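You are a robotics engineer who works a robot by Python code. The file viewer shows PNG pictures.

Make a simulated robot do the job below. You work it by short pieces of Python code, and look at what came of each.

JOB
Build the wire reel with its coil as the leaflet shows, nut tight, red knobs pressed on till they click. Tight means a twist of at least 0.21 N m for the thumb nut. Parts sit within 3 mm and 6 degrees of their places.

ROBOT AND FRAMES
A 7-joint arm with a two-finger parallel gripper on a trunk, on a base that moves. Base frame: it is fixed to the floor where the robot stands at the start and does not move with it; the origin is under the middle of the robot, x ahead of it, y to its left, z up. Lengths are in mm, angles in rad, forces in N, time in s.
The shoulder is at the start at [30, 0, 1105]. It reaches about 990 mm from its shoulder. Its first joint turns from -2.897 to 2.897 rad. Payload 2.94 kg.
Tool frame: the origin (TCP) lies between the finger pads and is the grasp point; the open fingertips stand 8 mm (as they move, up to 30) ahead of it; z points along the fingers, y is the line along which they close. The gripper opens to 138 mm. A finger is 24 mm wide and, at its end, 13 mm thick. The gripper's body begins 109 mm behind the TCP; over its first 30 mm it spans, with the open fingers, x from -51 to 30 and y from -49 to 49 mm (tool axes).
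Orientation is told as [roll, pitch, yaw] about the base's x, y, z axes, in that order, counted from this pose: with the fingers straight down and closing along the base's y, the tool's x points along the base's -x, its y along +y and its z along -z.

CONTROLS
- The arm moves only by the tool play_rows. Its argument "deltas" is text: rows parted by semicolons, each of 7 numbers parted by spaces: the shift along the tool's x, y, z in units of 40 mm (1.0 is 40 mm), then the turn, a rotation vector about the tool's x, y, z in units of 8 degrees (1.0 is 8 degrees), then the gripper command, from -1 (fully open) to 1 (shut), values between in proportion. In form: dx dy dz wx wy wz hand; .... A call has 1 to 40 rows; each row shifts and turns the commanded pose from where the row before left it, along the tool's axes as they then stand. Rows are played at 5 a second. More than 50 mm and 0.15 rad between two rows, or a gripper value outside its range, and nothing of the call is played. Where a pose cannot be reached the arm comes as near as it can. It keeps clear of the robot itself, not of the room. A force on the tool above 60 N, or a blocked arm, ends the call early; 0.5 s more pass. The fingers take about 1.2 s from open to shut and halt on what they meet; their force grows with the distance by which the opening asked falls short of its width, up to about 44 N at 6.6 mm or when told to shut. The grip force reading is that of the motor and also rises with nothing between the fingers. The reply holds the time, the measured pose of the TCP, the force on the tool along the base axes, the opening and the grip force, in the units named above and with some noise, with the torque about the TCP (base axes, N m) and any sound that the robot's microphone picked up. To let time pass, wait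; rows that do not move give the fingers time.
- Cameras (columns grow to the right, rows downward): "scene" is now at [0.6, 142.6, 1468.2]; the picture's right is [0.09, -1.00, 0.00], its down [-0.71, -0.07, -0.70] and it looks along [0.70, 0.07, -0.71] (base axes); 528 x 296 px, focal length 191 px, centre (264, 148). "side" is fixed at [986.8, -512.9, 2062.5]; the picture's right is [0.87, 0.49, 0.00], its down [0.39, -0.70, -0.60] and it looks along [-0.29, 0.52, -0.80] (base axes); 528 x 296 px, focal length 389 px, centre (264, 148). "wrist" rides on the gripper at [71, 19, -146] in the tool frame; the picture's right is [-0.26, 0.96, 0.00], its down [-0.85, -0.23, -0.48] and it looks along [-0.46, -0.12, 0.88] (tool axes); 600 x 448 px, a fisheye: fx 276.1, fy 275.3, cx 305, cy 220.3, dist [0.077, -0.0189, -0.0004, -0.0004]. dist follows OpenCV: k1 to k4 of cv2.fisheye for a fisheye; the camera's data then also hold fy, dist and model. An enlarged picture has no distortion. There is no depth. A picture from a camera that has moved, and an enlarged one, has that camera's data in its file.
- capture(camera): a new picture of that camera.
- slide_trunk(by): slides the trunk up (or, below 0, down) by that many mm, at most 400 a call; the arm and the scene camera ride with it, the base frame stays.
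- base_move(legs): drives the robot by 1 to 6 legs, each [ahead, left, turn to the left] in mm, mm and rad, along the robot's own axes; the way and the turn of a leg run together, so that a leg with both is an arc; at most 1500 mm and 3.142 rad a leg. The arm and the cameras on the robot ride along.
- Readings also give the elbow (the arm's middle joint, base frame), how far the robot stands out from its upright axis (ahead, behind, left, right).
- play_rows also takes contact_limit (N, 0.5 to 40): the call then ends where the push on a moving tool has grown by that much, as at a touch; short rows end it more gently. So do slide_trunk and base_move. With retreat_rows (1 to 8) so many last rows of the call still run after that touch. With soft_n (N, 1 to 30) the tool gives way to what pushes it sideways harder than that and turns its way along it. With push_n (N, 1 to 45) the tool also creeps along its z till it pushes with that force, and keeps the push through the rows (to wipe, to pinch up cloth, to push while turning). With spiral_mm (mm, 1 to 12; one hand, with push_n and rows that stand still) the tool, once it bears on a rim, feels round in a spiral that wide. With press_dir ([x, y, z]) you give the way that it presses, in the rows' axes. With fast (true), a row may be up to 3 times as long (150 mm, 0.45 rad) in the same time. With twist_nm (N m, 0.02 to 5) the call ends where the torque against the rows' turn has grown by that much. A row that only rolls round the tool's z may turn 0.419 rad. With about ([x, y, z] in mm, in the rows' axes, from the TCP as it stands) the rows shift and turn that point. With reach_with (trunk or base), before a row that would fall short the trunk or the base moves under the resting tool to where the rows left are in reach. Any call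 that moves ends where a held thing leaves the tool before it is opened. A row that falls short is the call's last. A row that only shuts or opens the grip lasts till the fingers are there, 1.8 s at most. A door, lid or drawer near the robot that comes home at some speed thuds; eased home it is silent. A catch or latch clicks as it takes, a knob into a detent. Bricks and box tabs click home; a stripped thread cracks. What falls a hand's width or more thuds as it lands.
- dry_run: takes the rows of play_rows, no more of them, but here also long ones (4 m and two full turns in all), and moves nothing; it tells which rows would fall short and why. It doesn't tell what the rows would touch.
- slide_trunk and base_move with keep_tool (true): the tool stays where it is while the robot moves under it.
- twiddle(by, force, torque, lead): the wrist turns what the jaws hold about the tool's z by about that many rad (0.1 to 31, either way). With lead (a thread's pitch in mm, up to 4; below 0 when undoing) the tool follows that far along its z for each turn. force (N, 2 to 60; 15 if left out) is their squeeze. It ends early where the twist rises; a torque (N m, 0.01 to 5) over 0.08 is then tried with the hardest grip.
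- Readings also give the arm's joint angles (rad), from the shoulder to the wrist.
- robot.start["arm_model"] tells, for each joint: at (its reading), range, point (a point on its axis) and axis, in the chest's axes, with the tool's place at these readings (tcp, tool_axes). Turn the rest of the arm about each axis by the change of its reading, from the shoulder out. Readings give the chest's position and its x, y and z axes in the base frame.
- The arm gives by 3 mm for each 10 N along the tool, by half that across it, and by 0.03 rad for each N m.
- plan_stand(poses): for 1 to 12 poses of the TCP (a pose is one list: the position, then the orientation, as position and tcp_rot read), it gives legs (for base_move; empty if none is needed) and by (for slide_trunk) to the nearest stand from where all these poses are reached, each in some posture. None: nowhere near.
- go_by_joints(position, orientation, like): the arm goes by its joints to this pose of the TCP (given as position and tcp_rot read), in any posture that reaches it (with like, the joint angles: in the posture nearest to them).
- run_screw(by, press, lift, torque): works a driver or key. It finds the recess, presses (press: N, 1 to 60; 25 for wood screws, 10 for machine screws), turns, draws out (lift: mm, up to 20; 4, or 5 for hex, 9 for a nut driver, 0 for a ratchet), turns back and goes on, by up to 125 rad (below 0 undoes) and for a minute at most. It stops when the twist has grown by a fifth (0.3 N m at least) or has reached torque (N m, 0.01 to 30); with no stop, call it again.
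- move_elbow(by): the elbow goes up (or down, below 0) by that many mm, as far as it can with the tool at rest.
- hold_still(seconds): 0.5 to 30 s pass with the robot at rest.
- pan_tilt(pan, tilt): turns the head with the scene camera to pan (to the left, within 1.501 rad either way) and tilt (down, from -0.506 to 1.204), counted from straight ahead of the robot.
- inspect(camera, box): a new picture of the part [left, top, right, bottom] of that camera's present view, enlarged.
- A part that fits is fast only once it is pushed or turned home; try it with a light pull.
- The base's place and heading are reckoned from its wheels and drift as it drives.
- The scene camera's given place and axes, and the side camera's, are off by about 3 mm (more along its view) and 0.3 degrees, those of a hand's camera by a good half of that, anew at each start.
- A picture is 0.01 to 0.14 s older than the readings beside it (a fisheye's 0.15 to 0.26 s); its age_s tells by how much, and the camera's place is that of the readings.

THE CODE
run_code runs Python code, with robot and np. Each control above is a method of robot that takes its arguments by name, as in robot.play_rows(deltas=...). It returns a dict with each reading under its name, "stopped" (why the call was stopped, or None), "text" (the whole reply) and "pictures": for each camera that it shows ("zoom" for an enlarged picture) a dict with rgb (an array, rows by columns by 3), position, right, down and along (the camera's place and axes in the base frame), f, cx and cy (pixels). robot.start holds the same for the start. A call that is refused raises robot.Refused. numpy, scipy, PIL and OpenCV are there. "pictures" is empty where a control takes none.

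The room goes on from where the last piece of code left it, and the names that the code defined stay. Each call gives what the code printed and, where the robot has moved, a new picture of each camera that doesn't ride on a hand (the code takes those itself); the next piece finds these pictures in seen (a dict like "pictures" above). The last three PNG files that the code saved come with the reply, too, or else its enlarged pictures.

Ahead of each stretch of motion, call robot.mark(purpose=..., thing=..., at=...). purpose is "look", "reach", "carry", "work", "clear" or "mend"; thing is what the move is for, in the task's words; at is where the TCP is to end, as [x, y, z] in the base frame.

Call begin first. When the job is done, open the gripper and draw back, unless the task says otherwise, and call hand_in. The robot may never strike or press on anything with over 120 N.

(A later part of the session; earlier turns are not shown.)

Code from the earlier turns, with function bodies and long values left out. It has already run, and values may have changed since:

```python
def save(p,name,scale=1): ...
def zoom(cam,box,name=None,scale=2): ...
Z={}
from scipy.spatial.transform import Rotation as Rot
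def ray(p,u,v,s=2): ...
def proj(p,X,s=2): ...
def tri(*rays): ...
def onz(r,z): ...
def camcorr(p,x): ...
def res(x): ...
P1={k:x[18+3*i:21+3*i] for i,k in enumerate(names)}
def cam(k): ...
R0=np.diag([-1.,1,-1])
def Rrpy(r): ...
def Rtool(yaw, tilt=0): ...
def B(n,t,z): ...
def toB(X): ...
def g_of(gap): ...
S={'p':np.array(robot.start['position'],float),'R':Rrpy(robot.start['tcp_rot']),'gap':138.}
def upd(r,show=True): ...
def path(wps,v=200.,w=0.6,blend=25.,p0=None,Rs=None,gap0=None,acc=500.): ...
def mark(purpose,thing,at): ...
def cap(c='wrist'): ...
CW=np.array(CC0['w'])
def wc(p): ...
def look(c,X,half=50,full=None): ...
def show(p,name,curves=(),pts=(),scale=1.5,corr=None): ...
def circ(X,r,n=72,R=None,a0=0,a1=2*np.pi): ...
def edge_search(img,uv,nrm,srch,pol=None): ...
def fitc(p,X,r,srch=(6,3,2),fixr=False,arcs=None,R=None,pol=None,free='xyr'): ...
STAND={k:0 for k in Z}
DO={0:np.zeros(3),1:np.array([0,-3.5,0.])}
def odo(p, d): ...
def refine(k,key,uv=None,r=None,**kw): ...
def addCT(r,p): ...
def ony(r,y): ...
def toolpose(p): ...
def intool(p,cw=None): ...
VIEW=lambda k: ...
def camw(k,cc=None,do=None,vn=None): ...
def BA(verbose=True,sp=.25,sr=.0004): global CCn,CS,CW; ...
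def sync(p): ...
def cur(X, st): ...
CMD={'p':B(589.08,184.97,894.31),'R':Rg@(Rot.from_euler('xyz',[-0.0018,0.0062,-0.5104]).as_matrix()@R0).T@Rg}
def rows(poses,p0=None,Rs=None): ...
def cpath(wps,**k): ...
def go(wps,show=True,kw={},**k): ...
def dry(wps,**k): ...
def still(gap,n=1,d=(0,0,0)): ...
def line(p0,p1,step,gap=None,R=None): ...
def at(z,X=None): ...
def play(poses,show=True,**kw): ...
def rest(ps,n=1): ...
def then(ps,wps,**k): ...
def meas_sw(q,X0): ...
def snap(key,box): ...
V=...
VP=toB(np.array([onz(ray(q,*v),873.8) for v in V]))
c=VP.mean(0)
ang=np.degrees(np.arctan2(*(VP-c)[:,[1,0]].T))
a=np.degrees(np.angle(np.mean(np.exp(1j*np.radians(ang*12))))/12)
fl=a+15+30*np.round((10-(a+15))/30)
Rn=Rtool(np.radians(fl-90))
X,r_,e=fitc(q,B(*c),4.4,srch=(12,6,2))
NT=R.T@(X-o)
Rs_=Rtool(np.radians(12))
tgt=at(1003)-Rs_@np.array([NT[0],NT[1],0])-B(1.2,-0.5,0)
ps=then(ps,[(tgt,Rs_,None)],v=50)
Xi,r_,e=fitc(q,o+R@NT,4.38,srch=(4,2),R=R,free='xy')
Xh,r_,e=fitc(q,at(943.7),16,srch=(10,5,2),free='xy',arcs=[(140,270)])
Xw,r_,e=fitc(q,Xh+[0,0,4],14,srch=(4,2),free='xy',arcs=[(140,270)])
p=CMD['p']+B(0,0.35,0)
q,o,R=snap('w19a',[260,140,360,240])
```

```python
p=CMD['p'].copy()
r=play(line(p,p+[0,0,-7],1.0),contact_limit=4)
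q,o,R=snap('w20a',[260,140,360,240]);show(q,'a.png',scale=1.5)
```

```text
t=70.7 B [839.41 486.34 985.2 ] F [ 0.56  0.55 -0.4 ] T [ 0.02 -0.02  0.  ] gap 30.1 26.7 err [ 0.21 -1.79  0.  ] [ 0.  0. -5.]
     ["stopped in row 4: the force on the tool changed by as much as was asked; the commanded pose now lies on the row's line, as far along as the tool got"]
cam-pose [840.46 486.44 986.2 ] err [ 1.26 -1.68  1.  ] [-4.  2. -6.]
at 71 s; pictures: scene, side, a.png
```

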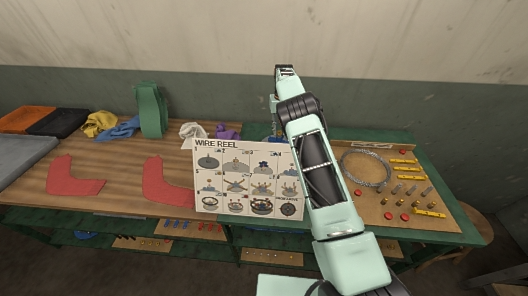

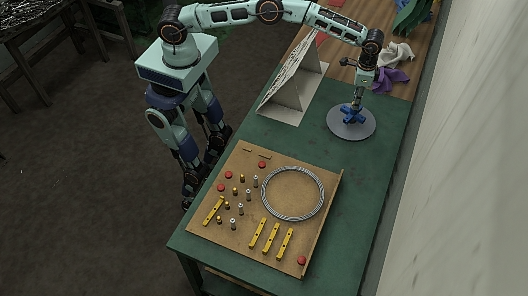

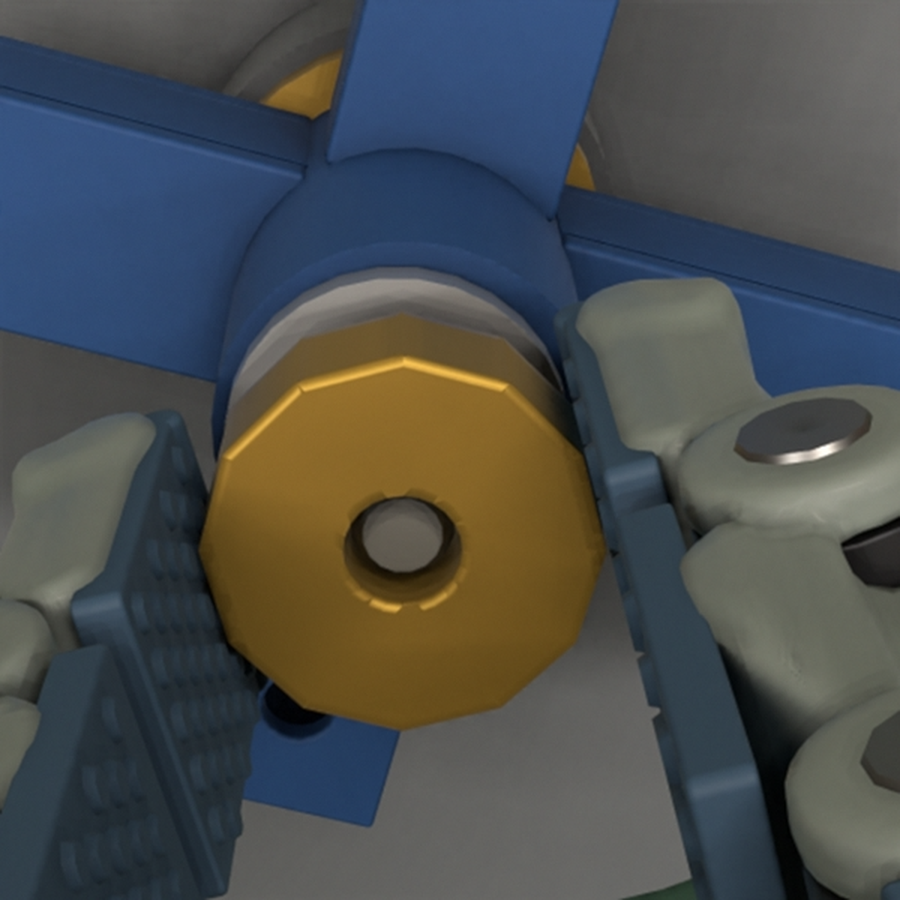

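```python
mark('work','thumb nut',at(983))
r=robot.twiddle(by=20,force=15,torque=0.32,lead=1.25);upd(r);print(r['text'])
q,o,R=snap('w21a',[230,110,390,270]);show(q,'a.png',scale=2)
show(look('side',at(940),44),'b.png',scale=2)
```

```text
t=135.7 B [840.08 487.98 980.3 ] rot [-0.004, 0.01, -0.859] F [ 0.6  -0.06 -0.1 ] T [ 0.    0.   -0.03] gap 44.1 0.2 | stop: None
    ['mean force: [-0.15, -0.22, -0.13]', 'fingers rolled: 20.001', 'strokes: 8']
clock: 135.7
position: [786.6, 570.2, 980.3]
tcp_rot: [-0.004, 0.01, -0.859]
contact_force: [0.6, 0.0, -0.1]
mean force: [-0.15, -0.22, -0.13]
torque: [0.0, 0.0, -0.03]
finger_gap: 44.1
grasp_force: 0.2
joint angles: [-0.243, 1.199, -0.161, 0.651, 0.162, 1.307, 1.1]
elbow: [453.1, 480.0, 1310.1]
trunk travel left (down, up): [-434.0, 19.0]
robot x, y, heading: [93.0, 365.3, 0.1]
stands out: [766.0, 283.0, 283.0, 283.0]
chest position: [94.7, 364.7, 1213.9]
chest axes: [[0.9949, 0.1007, 0.0], [-0.1007, 0.9949, 0.0], [0.0, 0.0, 1.0]]
head pan, tilt: [0.093, 0.794]
fingers rolled: 20.001
strokes: 8
cam-pose [839.81 486.86 980.59] err [ 0.61 -1.27 -4.61] [   -2.    13. -1169.]
at 136 s; pictures: scene, side, a.png, b.png
```

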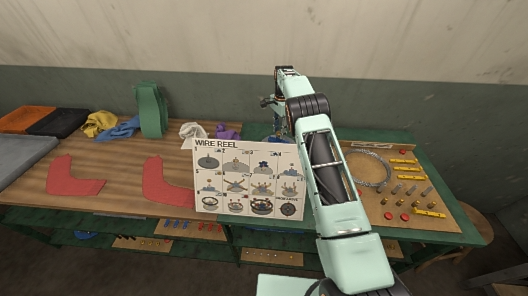

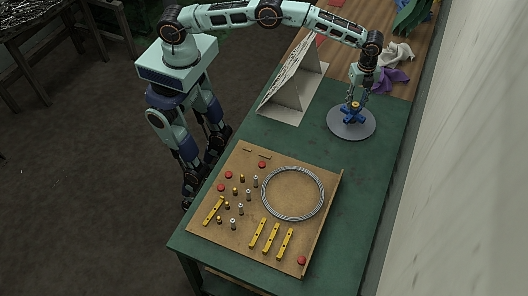

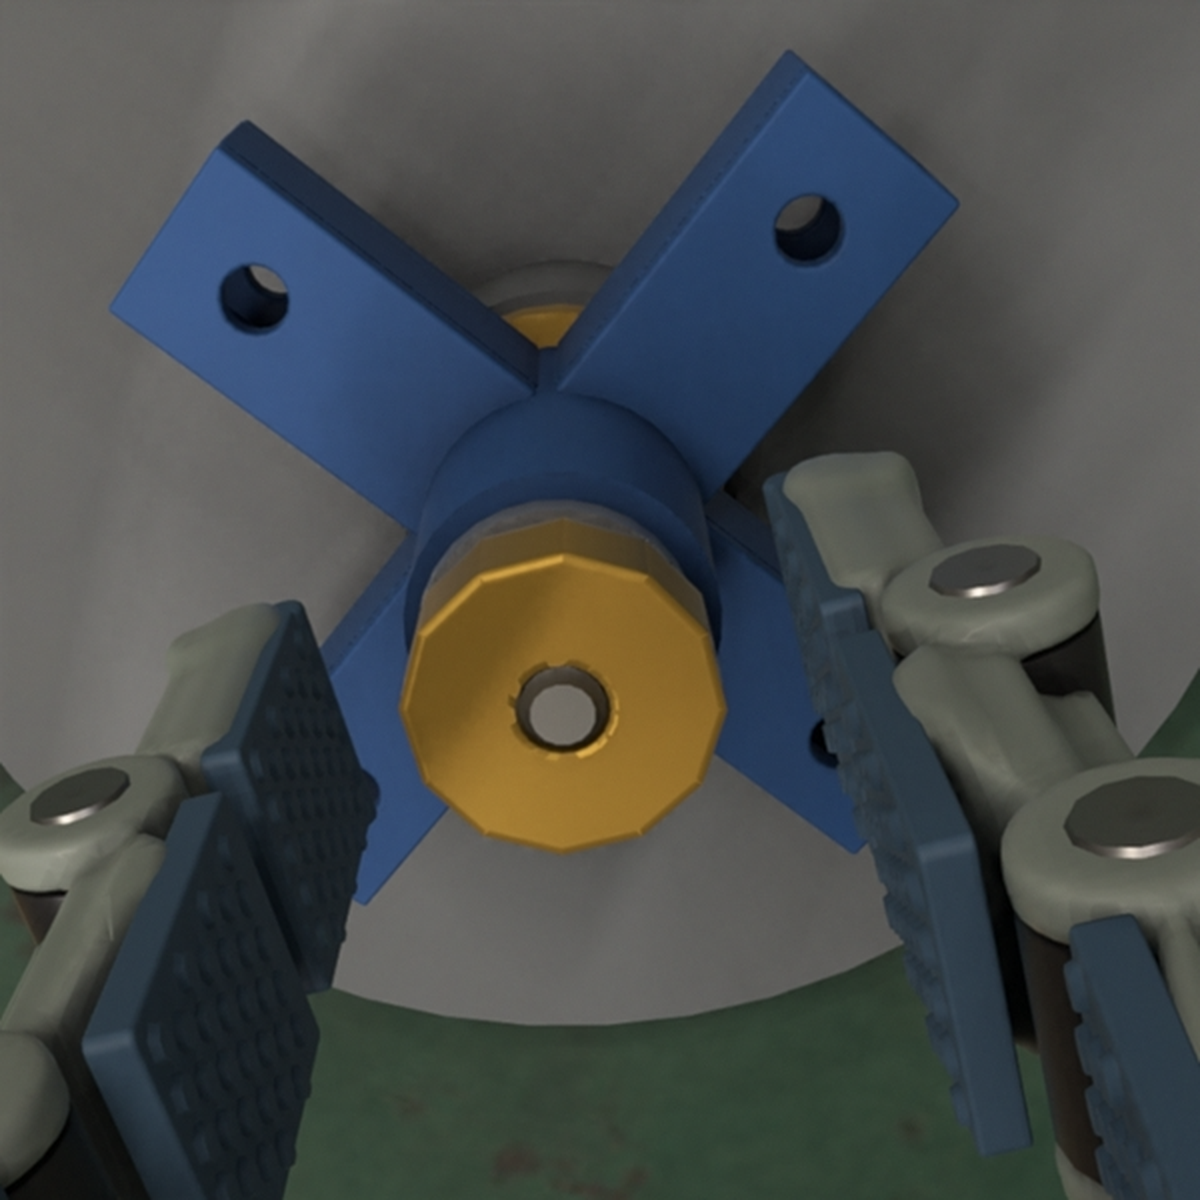

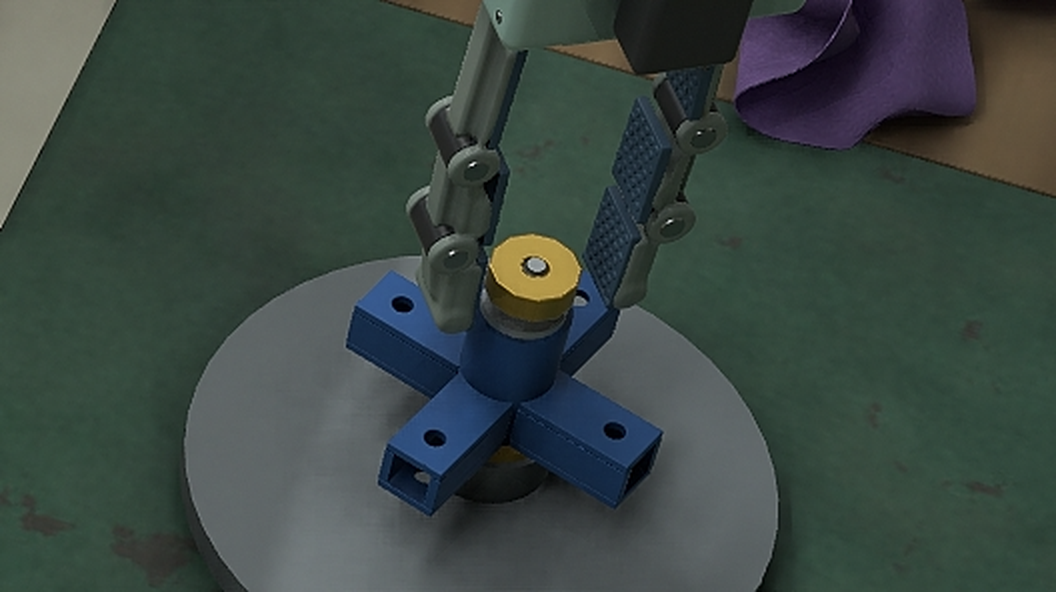

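```python
Xs,r_,e=fitc(q,onz(ray(q,562,714),964),3,srch=(3,2));Xn,r2,e=fitc(q,onz(ray(q,562,707),964),4.38,srch=(2,1.5));print(toB(Xs),r_,toB(Xn),r2)
r=robot.twiddle(by=8,force=15,torque=0.32,lead=1.25);upd(r);print(r['text'])
q,o,R=snap('w22a',[230,110,390,270]);show(q,'a.png',scale=2)
show(look('side',at(940),44),'b.png',scale=2)
```

```text
[839.91 486.44 964.  ] 2.993330539860544 [839.7  486.99 964.  ] 4.364647208974801
t=166.9 B [839.91 487.3  976.6 ] rot [0.014, 0.013, 0.963] F [ 0.32  0.17 -0.5 ] T [ 0.01 -0.    0.04] gap 43.8 0.1 | stop: the twist at the wrist rose to the torque asked for
    ['mean force: [-0.26, 0.1, -0.1]', 'fingers rolled: 5.219', 'strokes: 5', 'stopped: the twist at the wrist rose to the torque asked for']
clock: 166.9
position: [786.5, 569.5, 976.6]
tcp_rot: [0.014, 0.013, 0.963]
contact_force: [0.3, 0.2, -0.5]
mean force: [-0.26, 0.1, -0.1]
torque: [0.01, 0.0, 0.04]
finger_gap: 43.8
grasp_force: 0.1
joint angles: [-0.157, 1.222, 0.12, 0.609, -0.112, 1.332, -0.634]
elbow: [461.1, 460.7, 1305.6]
trunk travel left (down, up): [-434.0, 19.0]
robot x, y, heading: [93.0, 365.3, 0.1]
stands out: [768.0, 283.0, 283.0, 283.0]
chest position: [94.7, 364.7, 1213.9]
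chest axes: [[0.9949, 0.1007, 0.0], [-0.1007, 0.9949, 0.0], [0.0, 0.0, 1.0]]
head pan, tilt: [0.093, 0.794]
fingers rolled: 5.219
strokes: 5
stopped: the twist at the wrist rose to the torque asked for
cam-pose [839.76 484.81 977.73] err [ 0.56 -3.32 -7.47] [  2.  16. 651.]
at 167 s; pictures: scene, side, a.png, b.png
```

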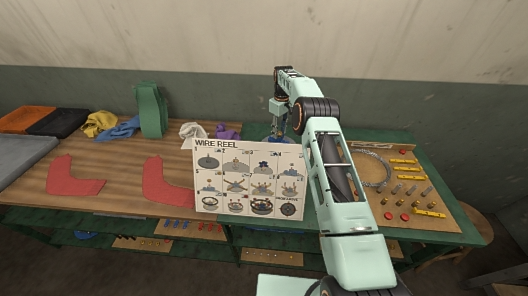

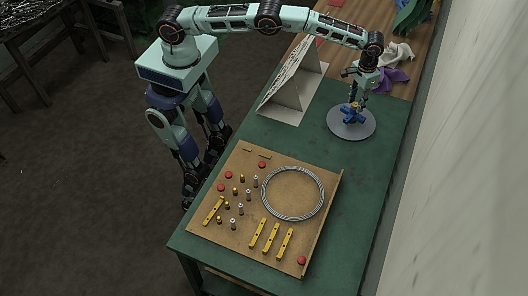

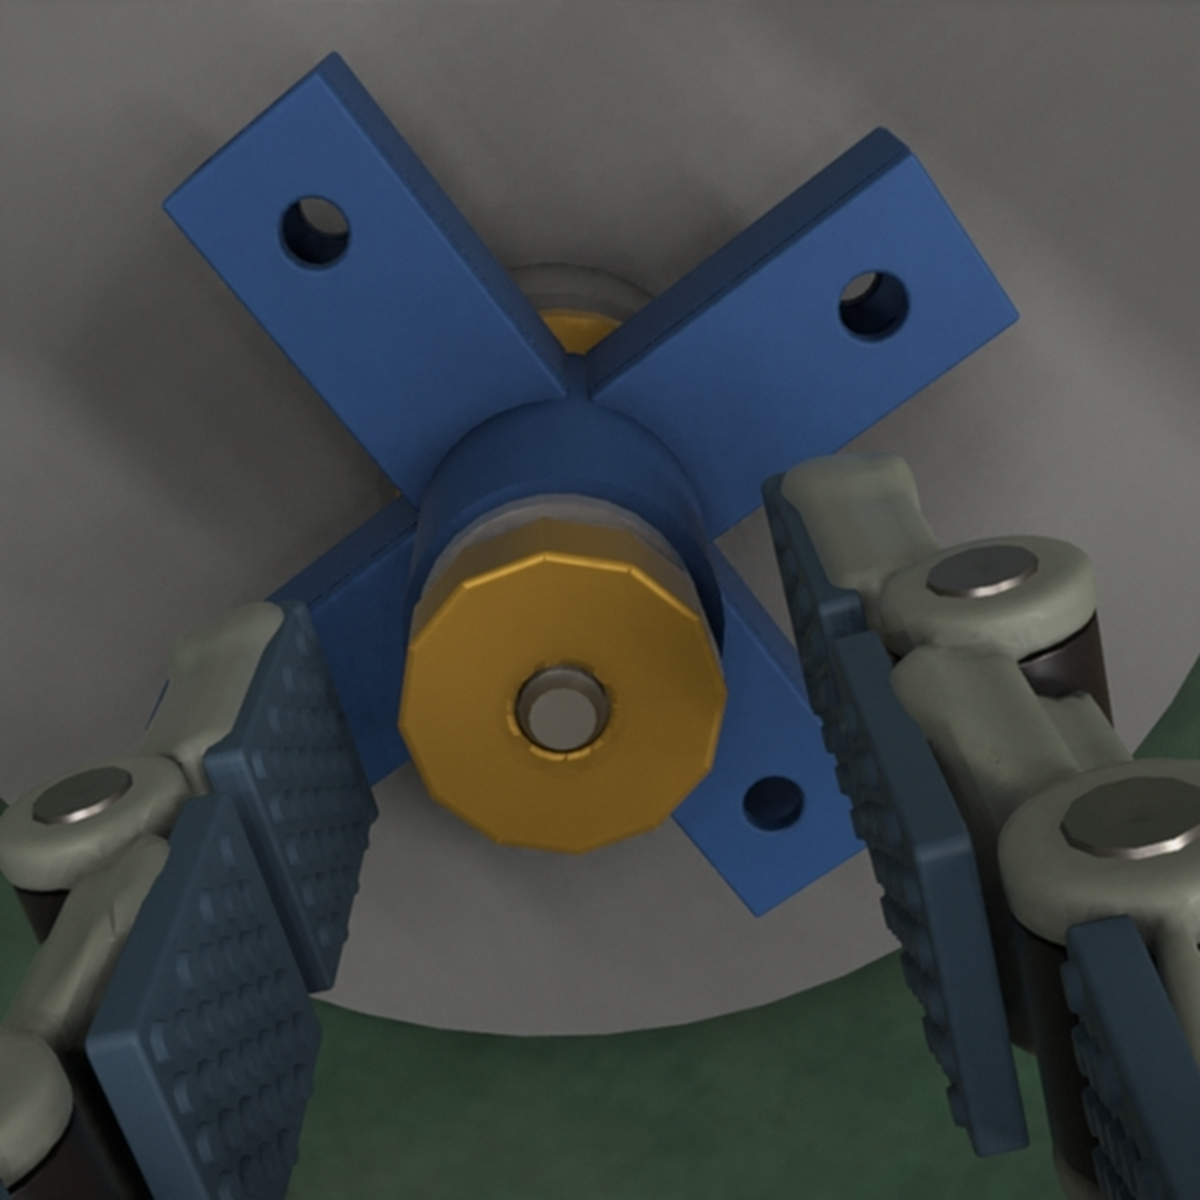

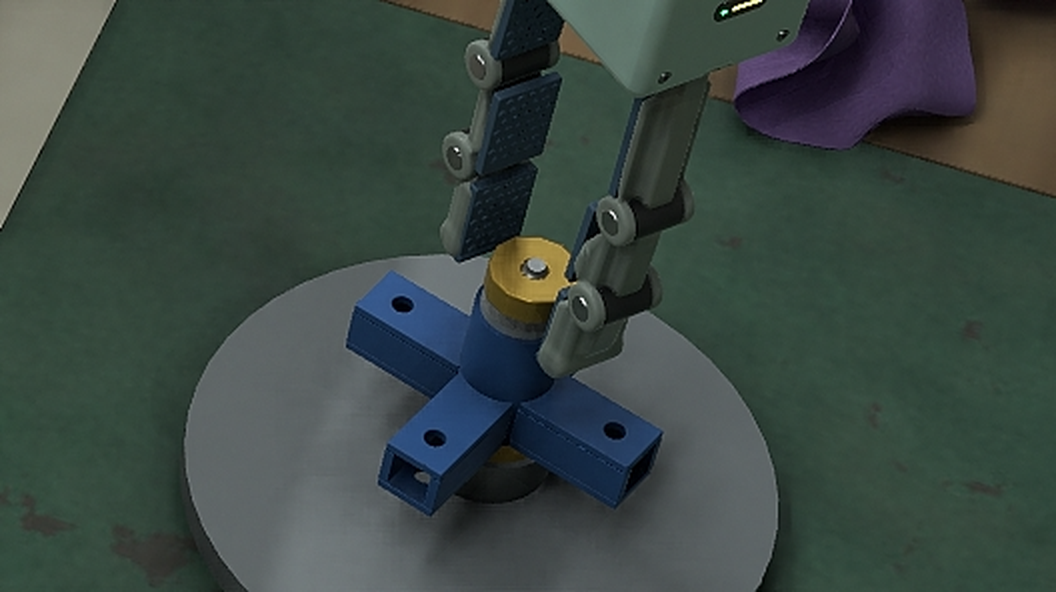

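```python
def avgR(A,Bm,w=.5): return Rot.from_rotvec(w*Rot.from_matrix(Bm@A.T).as_rotvec()).as_matrix()@A
def best(): return (S['p']+S['cp'])/2,avgR(S['R'],S['cR'])
def resync(a=1.,ar=None):
    p,R=best();CMD['p']=CMD['p']+a*(p-CMD['p']);CMD['R']=avgR(CMD['R'],R,a if ar is None else ar)
resync();S['gap']=44
# hub holes in the reel, for later
HUBH=[fitc(q,onz(ray(q,*uv),915),3.65,srch=(3,2))[0] for uv in[(315,233),(874,306),(773,803)]]
print(toB(np.array(HUBH)),np.linalg.norm(HUBH[0]-HUBH[1]),np.linalg.norm(HUBH[0]-HUBH[2]))
c=(HUBH[0]+HUBH[2])/2;print(toB(c),[np.degrees(np.arctan2(*toB(h-c)[[1,0]]))%360-180 for h in HUBH])
p=CMD['p'].copy()
mark('clear','thumb nut',p+[0,0,42])
go([(p+[0,0,42],None,None)])
A1=cur(P1['a1o'],1)
mark('reach','first arm',A1+B(0,-24,17))
r=upd(robot.base_move(legs=[[0,-212,0]]));print(r['text'])
```

```text
[[825.72 444.96 915.  ]
 [799.   497.78 915.  ]
 [851.91 524.51 915.  ]] 59.1911952966197 83.7469655146794
[838.81 484.73 915.  ] [np.float64(71.77793538109313), np.float64(-18.13897006961116), np.float64(-108.22206461890686)]
t=168.0 B [ 839.76  486.81 1019.4 ] F [-0.16  0.42  0.  ] T [-0.04  0.   -0.01] gap 43.8 0.1 err [-0.08  0.76  0.23] [ 2. -1.  1.]
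t=170.6 B [ 841.17  273.58 1018.9 ] rot [0.015, 0.01, 0.961] F [-0.46 -0.56 -0.4 ] T [-0.04 -0.02  0.01] gap 43.8 0.0 | stop: None
clock: 170.6
position: [809.3, 357.0, 1018.9]
tcp_rot: [0.015, 0.01, 0.961]
contact_force: [-0.4, -0.6, -0.4]
torque: [-0.04, -0.02, 0.01]
finger_gap: 43.8
grasp_force: 0.0
joint angles: [-0.161, 1.187, 0.122, 0.559, -0.11, 1.417, -0.637]
elbow: [479.6, 248.0, 1317.9]
trunk travel left (down, up): [-434.0, 19.0]
robot x, y, heading: [119.5, 151.3, 0.098]
stands out: [768.0, 283.0, 283.0, 283.0]
chest position: [116.9, 150.9, 1213.4]
chest axes: [[0.995, 0.0996, 0.0], [-0.0996, 0.995, -0.0002], [0.0, 0.0002, 1.0]]
head pan, tilt: [0.094, 0.794]
at 171 s; pictures: scene, side
```

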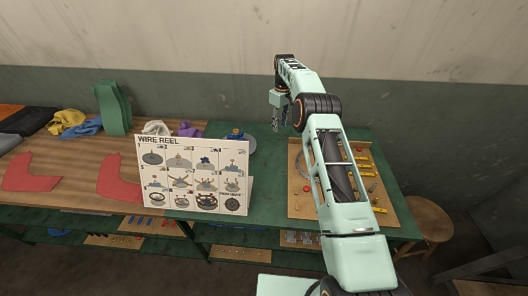

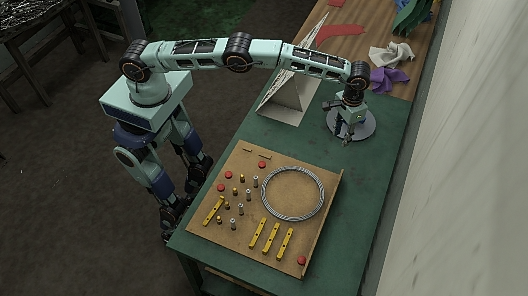

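```python
ST=2;DO[2]=DO[1].copy()
f=cap();S['cp'],S['cR']=toolpose(f)
CMD['p']=CMD['p']+np.array([116.9-94.7,150.9-364.7,0]);print(toB(CMD['p']),toB(S['cp']),toB(S['p']),Rot.from_matrix(S['cR']@R0.T).as_euler('xyz')*1000,Rot.from_matrix(CMD['R']@R0.T).as_euler('xyz')*1000)
resync(.8,.5)
show(f,'a.png',pts=[cur(P1[k],2) for k in P1]+HUBH,corr=CW,scale=1.6)
z=look('wrist',at(915),50,f);Z['w23a']=z;STAND['w23a']=2;show(z,'b.png',pts=HUBH,corr=CW,scale=2)
Z['c23']=look('scene',at(915),44);show(Z['c23'],'c.png',scale=2)
```

```text
[ 840.37  271.1  1019.17] [ 841.58  271.3  1019.83] [ 841.17  273.58 1018.9 ] [ 10.8    9.63 962.47] [ 12.15  12.81 962.11]
at 171 s; pictures: a.png, b.png, c.png
```

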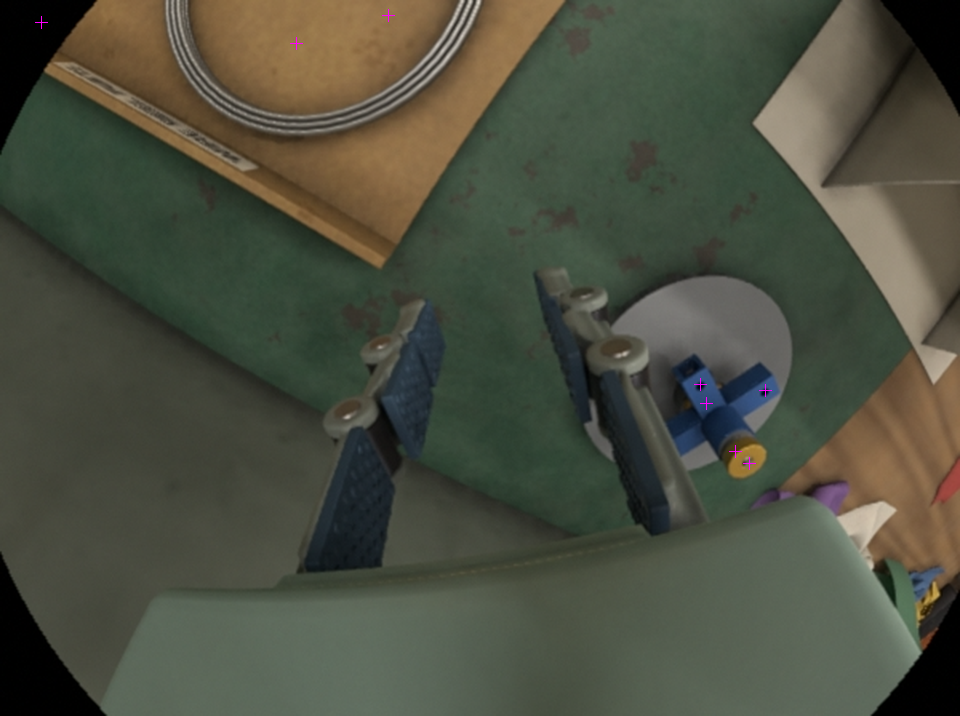

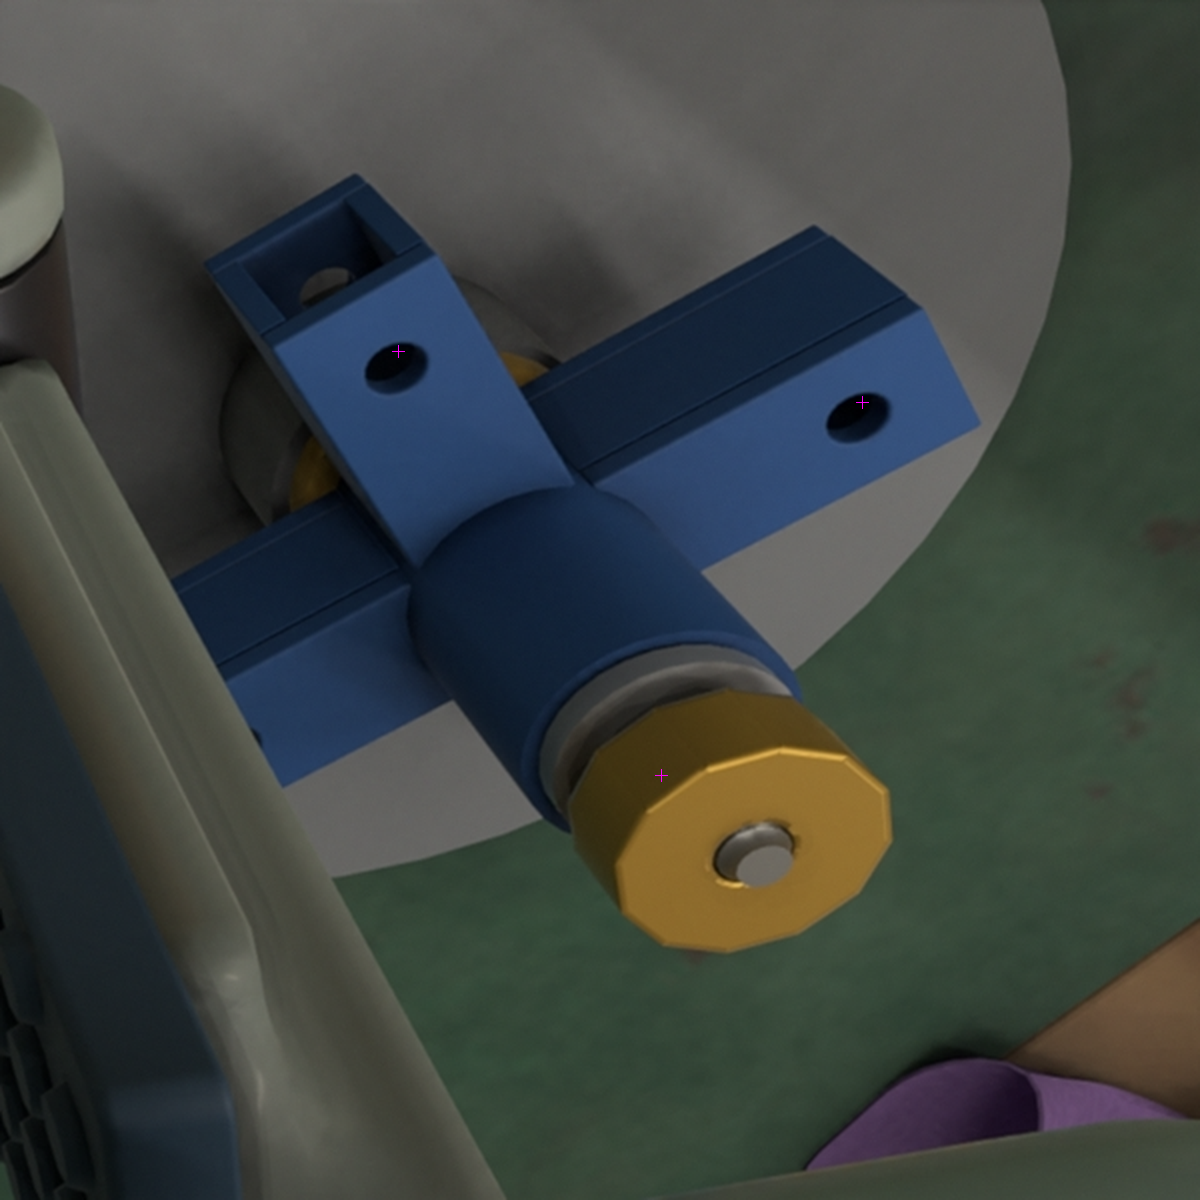

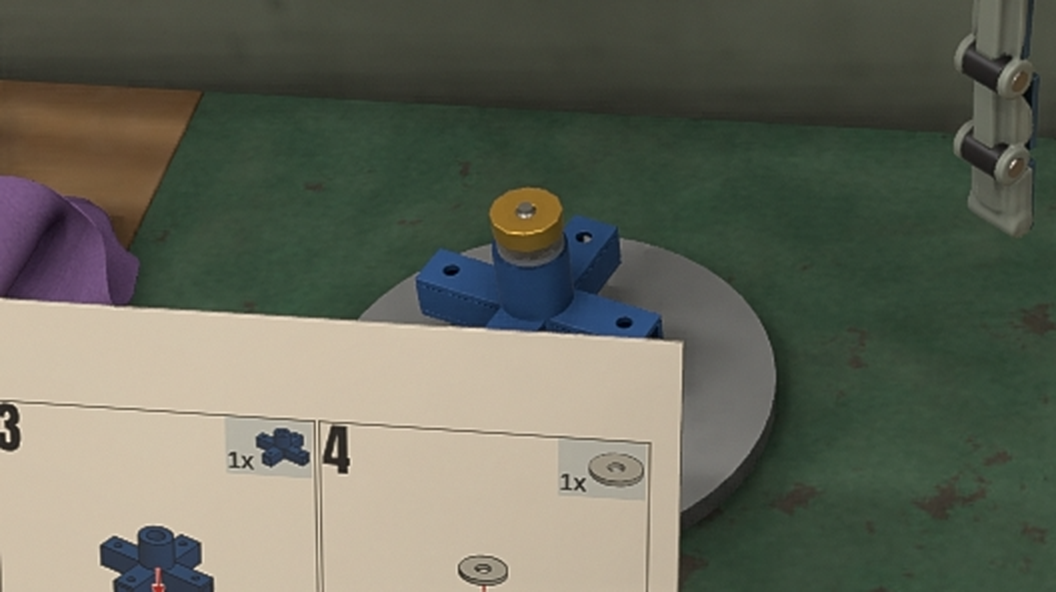

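```python
Ra=Rtool(np.radians(90))
def armgrip(k,st):
    i,o_=cur(P1['a%si'%k],st),cur(P1['a%so'%k],st);u=(o_-i)*[1,1,0];u/=np.linalg.norm(u);return o_+24*u,u
G,u=armgrip(1,2)
mark('reach','first arm',at(890,G))
ps=cpath([(at(975,G)+B(10,50,0),Ra,34),(at(925,G),Ra,32)],v=220)
print(len(ps),robot.dry_run(deltas=rows(ps))['text'])
play(rest(ps,3))
q,o,R=snap('w24a',[225,130,385,330]);resync(.5)
show(q,'a.png',pts=[cur(P1[k],2) for k in P1],scale=2)
q2,_,_=snap('w24b',[130,110,450,360]);show(q2,'b.png',pts=[cur(P1[k],2) for k in P1],scale=2)
```

```text
13 every row is in reach
t=173.8 B [ 695.15 -147.74  925.6 ] F [-0.8   0.08  0.1 ] T [ 0.01 -0.    0.03] gap 32.9 0.0 err [0.01 0.73 0.6 ] [ 1.  3. -4.]
     ['mean force: [-0.01, 0.0, 0.1]']
cam-pose [ 695.77 -149.28  924.94] err [ 0.63 -0.8  -0.06] [ 1.  0. -6.]
cam-pose [ 695.77 -149.28  924.94] err [ 0.47 -0.78 -0.2 ] [ 0. -0. -3.]
at 174 s; pictures: scene, side, a.png, b.png
```

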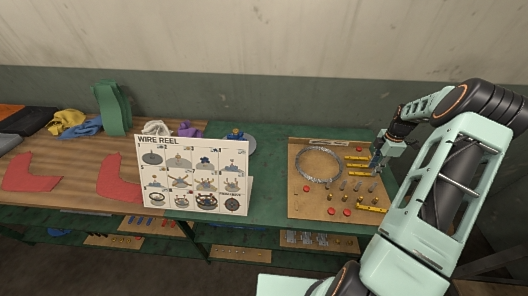

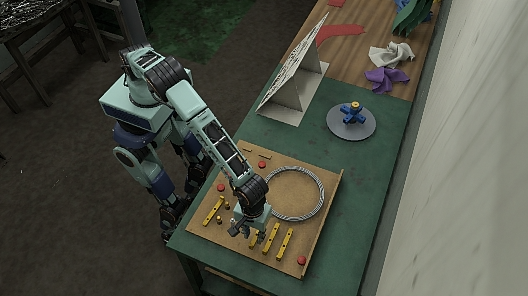

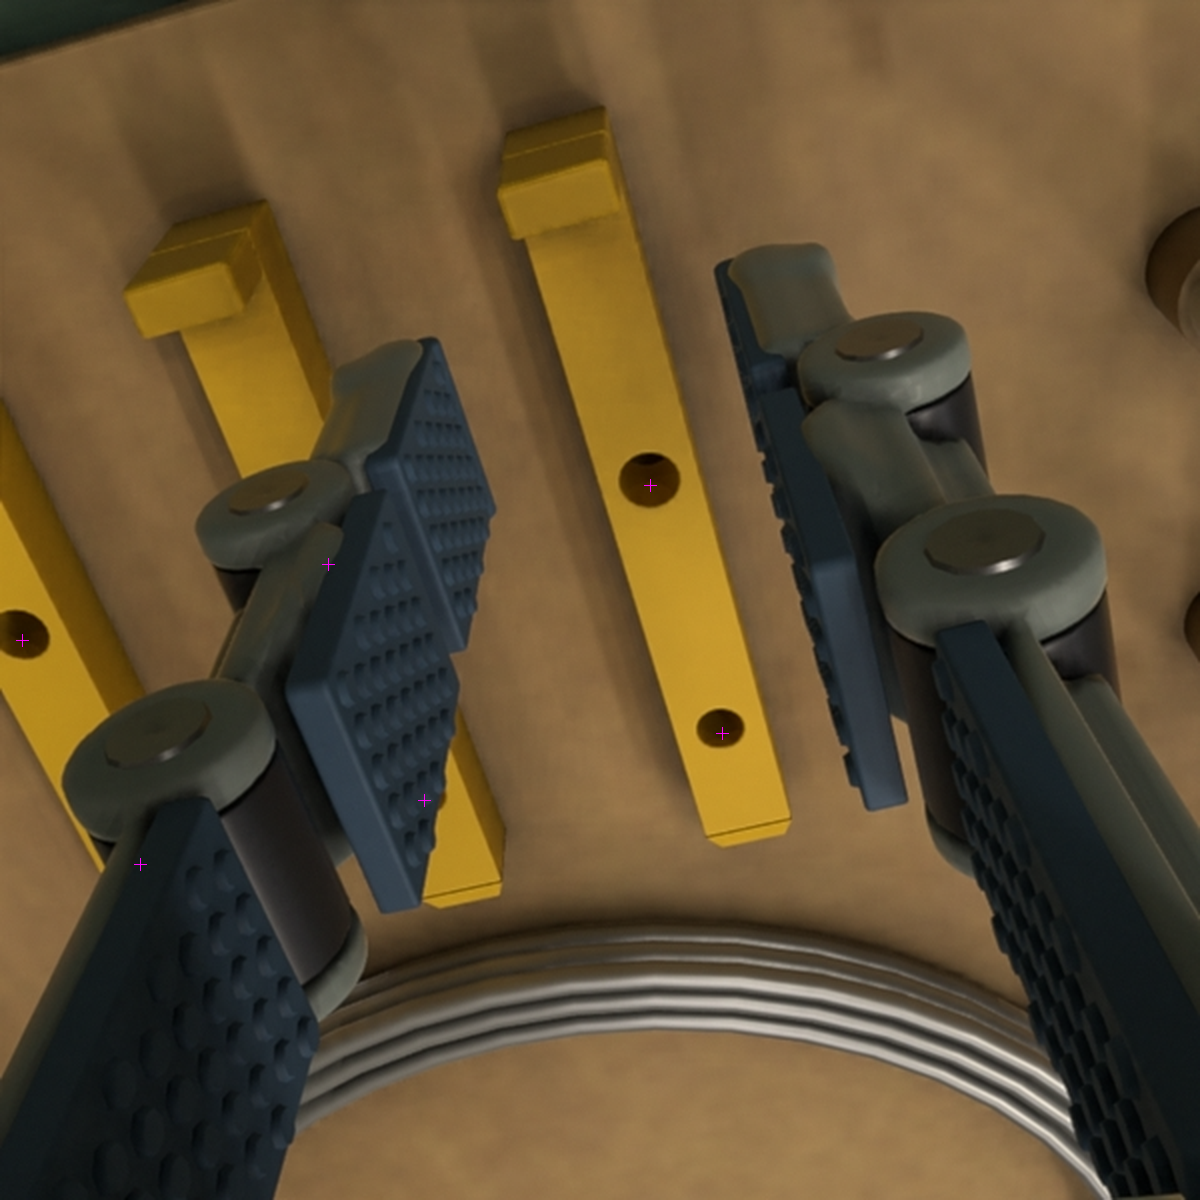

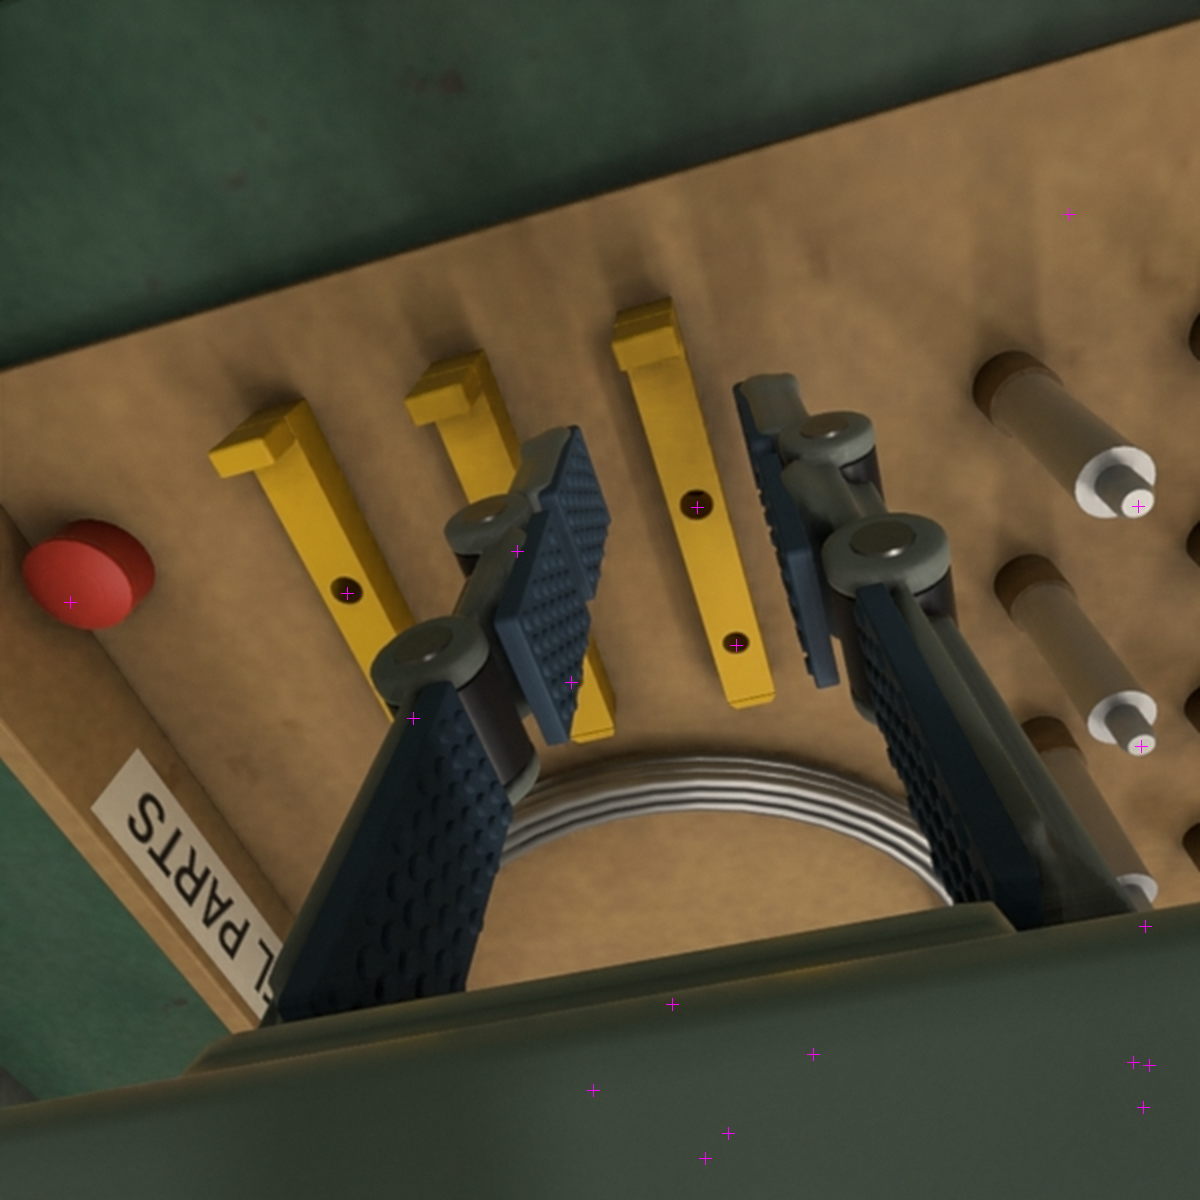

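```python
Xo,r1,e=fitc(q,cur(P1['a1o'],2),4.2,srch=(6,3,2));Xi,r2,e2=fitc(q,cur(P1['a1i'],2),3.6,srch=(6,3,2));print(toB(Xo),r1,e,toB(Xi),r2,e2,np.linalg.norm(Xo-Xi))
u=(Xo-Xi)/np.linalg.norm(Xo-Xi);v=np.cross([0,0,1],u)
def ac(X): return np.array([(X-Xi)@u+42,(X-Xi)@v,X[2]-Xi[2]])
for nm,uv,dz in [('ch1',(706,837),0),('ch2',(791,818),0),('tip1',(722,847),-2),('tip2',(786,833),-2),('hk',(498,194),16),('hk',(606,160),16),('hk',(512,238),16),('hk',(620,208),16),('ob',(507,133),-16),('ob',(605,106),-16),('om',(503,160),0),('om',(606,131),0)]:
    print(nm,ac(onz(ray(q,*uv),Xi[2]+dz)))
G=Xo+24*u;yaw=np.arctan2(*toB(u)[[1,0]])+np.pi;print(np.degrees(yaw))
Ra=Rtool(yaw)
tgt=CMD['p']+(G-o)*[1,1,0];tgt[2]=890
mark('reach','first arm',tgt)
ps=cpath([(tgt,Ra,26)],v=120)+[(tgt,Ra,g) for g in(18,12,8,8,8)]
play(ps)
q,o,R=snap('w25a',[235,160,395,340])
show(q,'a.png',pts=[Xo,Xi],scale=2)
```

```text
[ 695.1  -125.24  872.74] 4.258420754938942 0.04934592231284833 [695.25 -81.42 872.75] 3.6242111672032187 0.059674086697265205 43.81219871441732
ch1 [22.17  6.96  0.  ]
ch2 [22.32 -6.89  0.  ]
tip1 [17.88  5.19 -2.  ]
tip2 [17.94 -5.38 -2.  ]
hk [134.48   6.47  16.  ]
hk [135.02  -6.79  16.  ]
hk [128.96   6.41  16.  ]
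hk [129.1  -6.9  16. ]
ob [133.98   7.15 -16.  ]
ob [133.99  -6.61 -16.  ]
om [134.38   6.74   0.  ]
om [134.49  -6.76   0.  ]
89.79735978758504
t=176.3 B [ 693.59 -149.19  889.8 ] F [-0.5   0.05 -1.4 ] T [-0.05  0.02  0.02] gap 13.9 34.0 err [-0.95 -0.74 -0.2 ] [ 1.  3. -0.]
     ['mean force: [-0.15, 0.01, 0.04]']
cam-pose [ 693.46 -149.38  889.44] err [-1.09 -0.93 -0.56] [-0.  2. -0.]
at 176 s; pictures: scene, side, a.png
```

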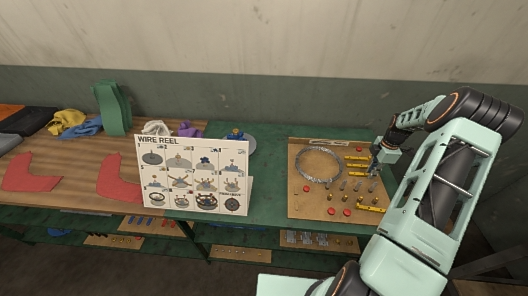

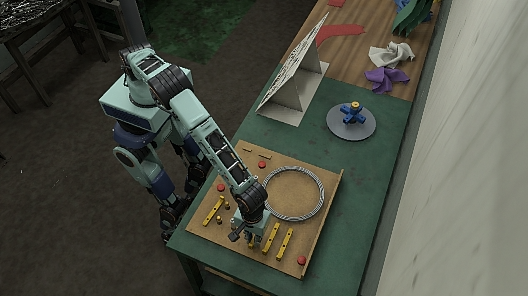

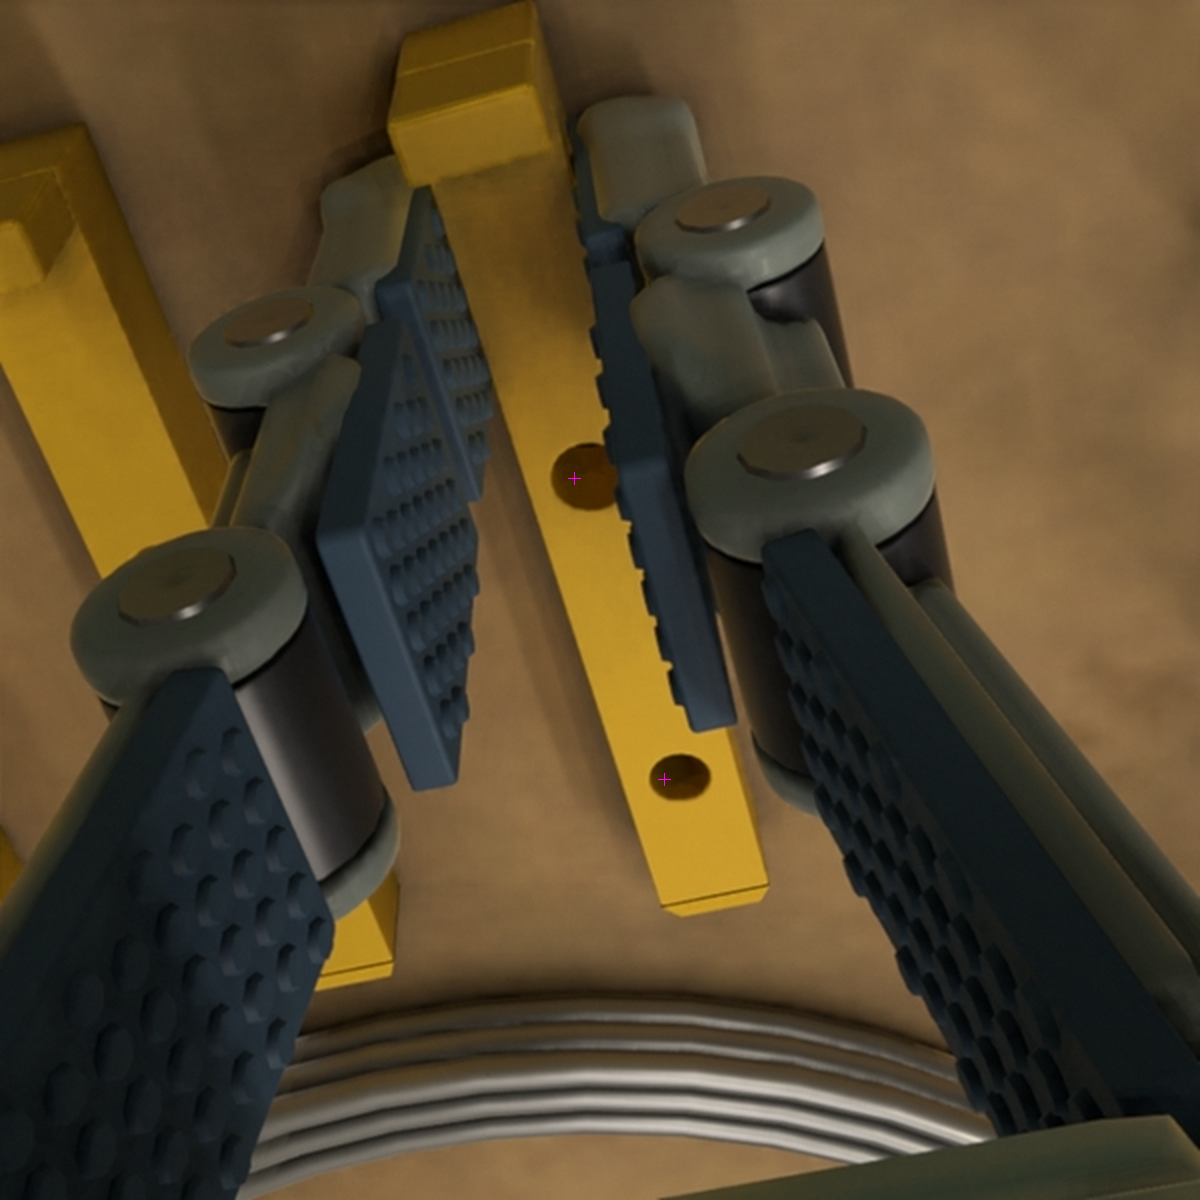

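```python
def Rarm_t():
    # arm's up axis in the tool frame at the moment of the grasp
    p,Rr=best();return Rr.T@np.array([0,0,1.])
def meas_arm(q,o,R,ho,hi,up_t):
    up=R@up_t;Rp=R@Rot.align_vectors([up_t],[[0,0,-1.]])[0].as_matrix()@np.diag([1,-1,-1.])
    Xo,r1,e1=fitc(q,o+R@ho,4.27,R=Rp,srch=(5,3,2),free='xy',arcs=[(-15,195)])
    Xi,r2,e2=fitc(q,o+R@hi,3.63,R=Rp,srch=(5,3,2),free='xy')
    k=44/np.linalg.norm(Xo-Xi);c=q['position'];Xo=c+(Xo-c)*k;Xi=c+(Xi-c)*k
    print('arm in tool',R.T@(Xo-o),R.T@(Xi-o),'scale',round(k,4),'res',round(e1,2),round(e2,2))
    return R.T@(Xo-o),R.T@(Xi-o),Rp
UP=Rarm_t();print(UP*1000)
HO,HI,Rp=meas_arm(q,o,R,np.array([-24,0,16.8]),np.array([-68,0,16.8]),UP)
show(q,'a.png',[circ(o+R@HO,4.27,R=Rp),circ(o+R@HI,3.63,R=Rp)],scale=2)
qq=wc(Z['w22a']);c=(HUBH[0]+HUBH[2])/2;u=(HUBH[0]-c);u/=np.linalg.norm(u);v=np.cross([0,0,1],u)
for uv in[(164,205),(322,72)]: X=onz(ray(qq,*uv),915);print((X-c)@u,(X-c)@v)
qq=wc(Z['w23a']);h=fitc(qq,onz(ray(qq,396,368),915),3.65,srch=(3,2))[0];h2=fitc(qq,onz(ray(qq,858,417),915),3.65,srch=(3,2))[0];print(toB(h),toB(h2),np.linalg.norm(h-h2))
def onpl(r,X,n): o_,d=r;return o_+d*((X-o_)@n)/(d@n)
X0=onz(ray(qq,277,349),915);X1=onz(ray(qq,437,258),915);print(np.linalg.norm(X0-X1),(X0-h)@u)
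for uv in[(277,349),(437,258),(206,265),(357,174),(240,262),(349,199),(286,317),(397,254)]:
    X=onpl(ray(qq,*uv),X0,u);print(uv,round((X-h)@v,2),round(X[2]-915,2))
```

```text
[   -0.37     2.7  -1000.  ]
arm in tool [-24.75   0.05  17.23] [-68.75   0.22  17.23] scale 1.0027 res 0.08 0.07
53.48703396217527 10.447820558555852
53.28138673252149 -10.824040987000059
[827.55 446.61 915.  ] [800.81 499.22 915.  ] 59.019100851888744
20.47056682566625 11.455260965425534
(277, 349) 10.23 0.0
(437, 258) -10.24 -0.01
(206, 265) 10.59 -20.62
(357, 174) -10.37 -21.11
(240, 262) 7.16 -17.71
(349, 199) -7.61 -17.65
(286, 317) 7.1 -4.24
(397, 254) -7.28 -4.16
at 176 s; pictures: a.png
```

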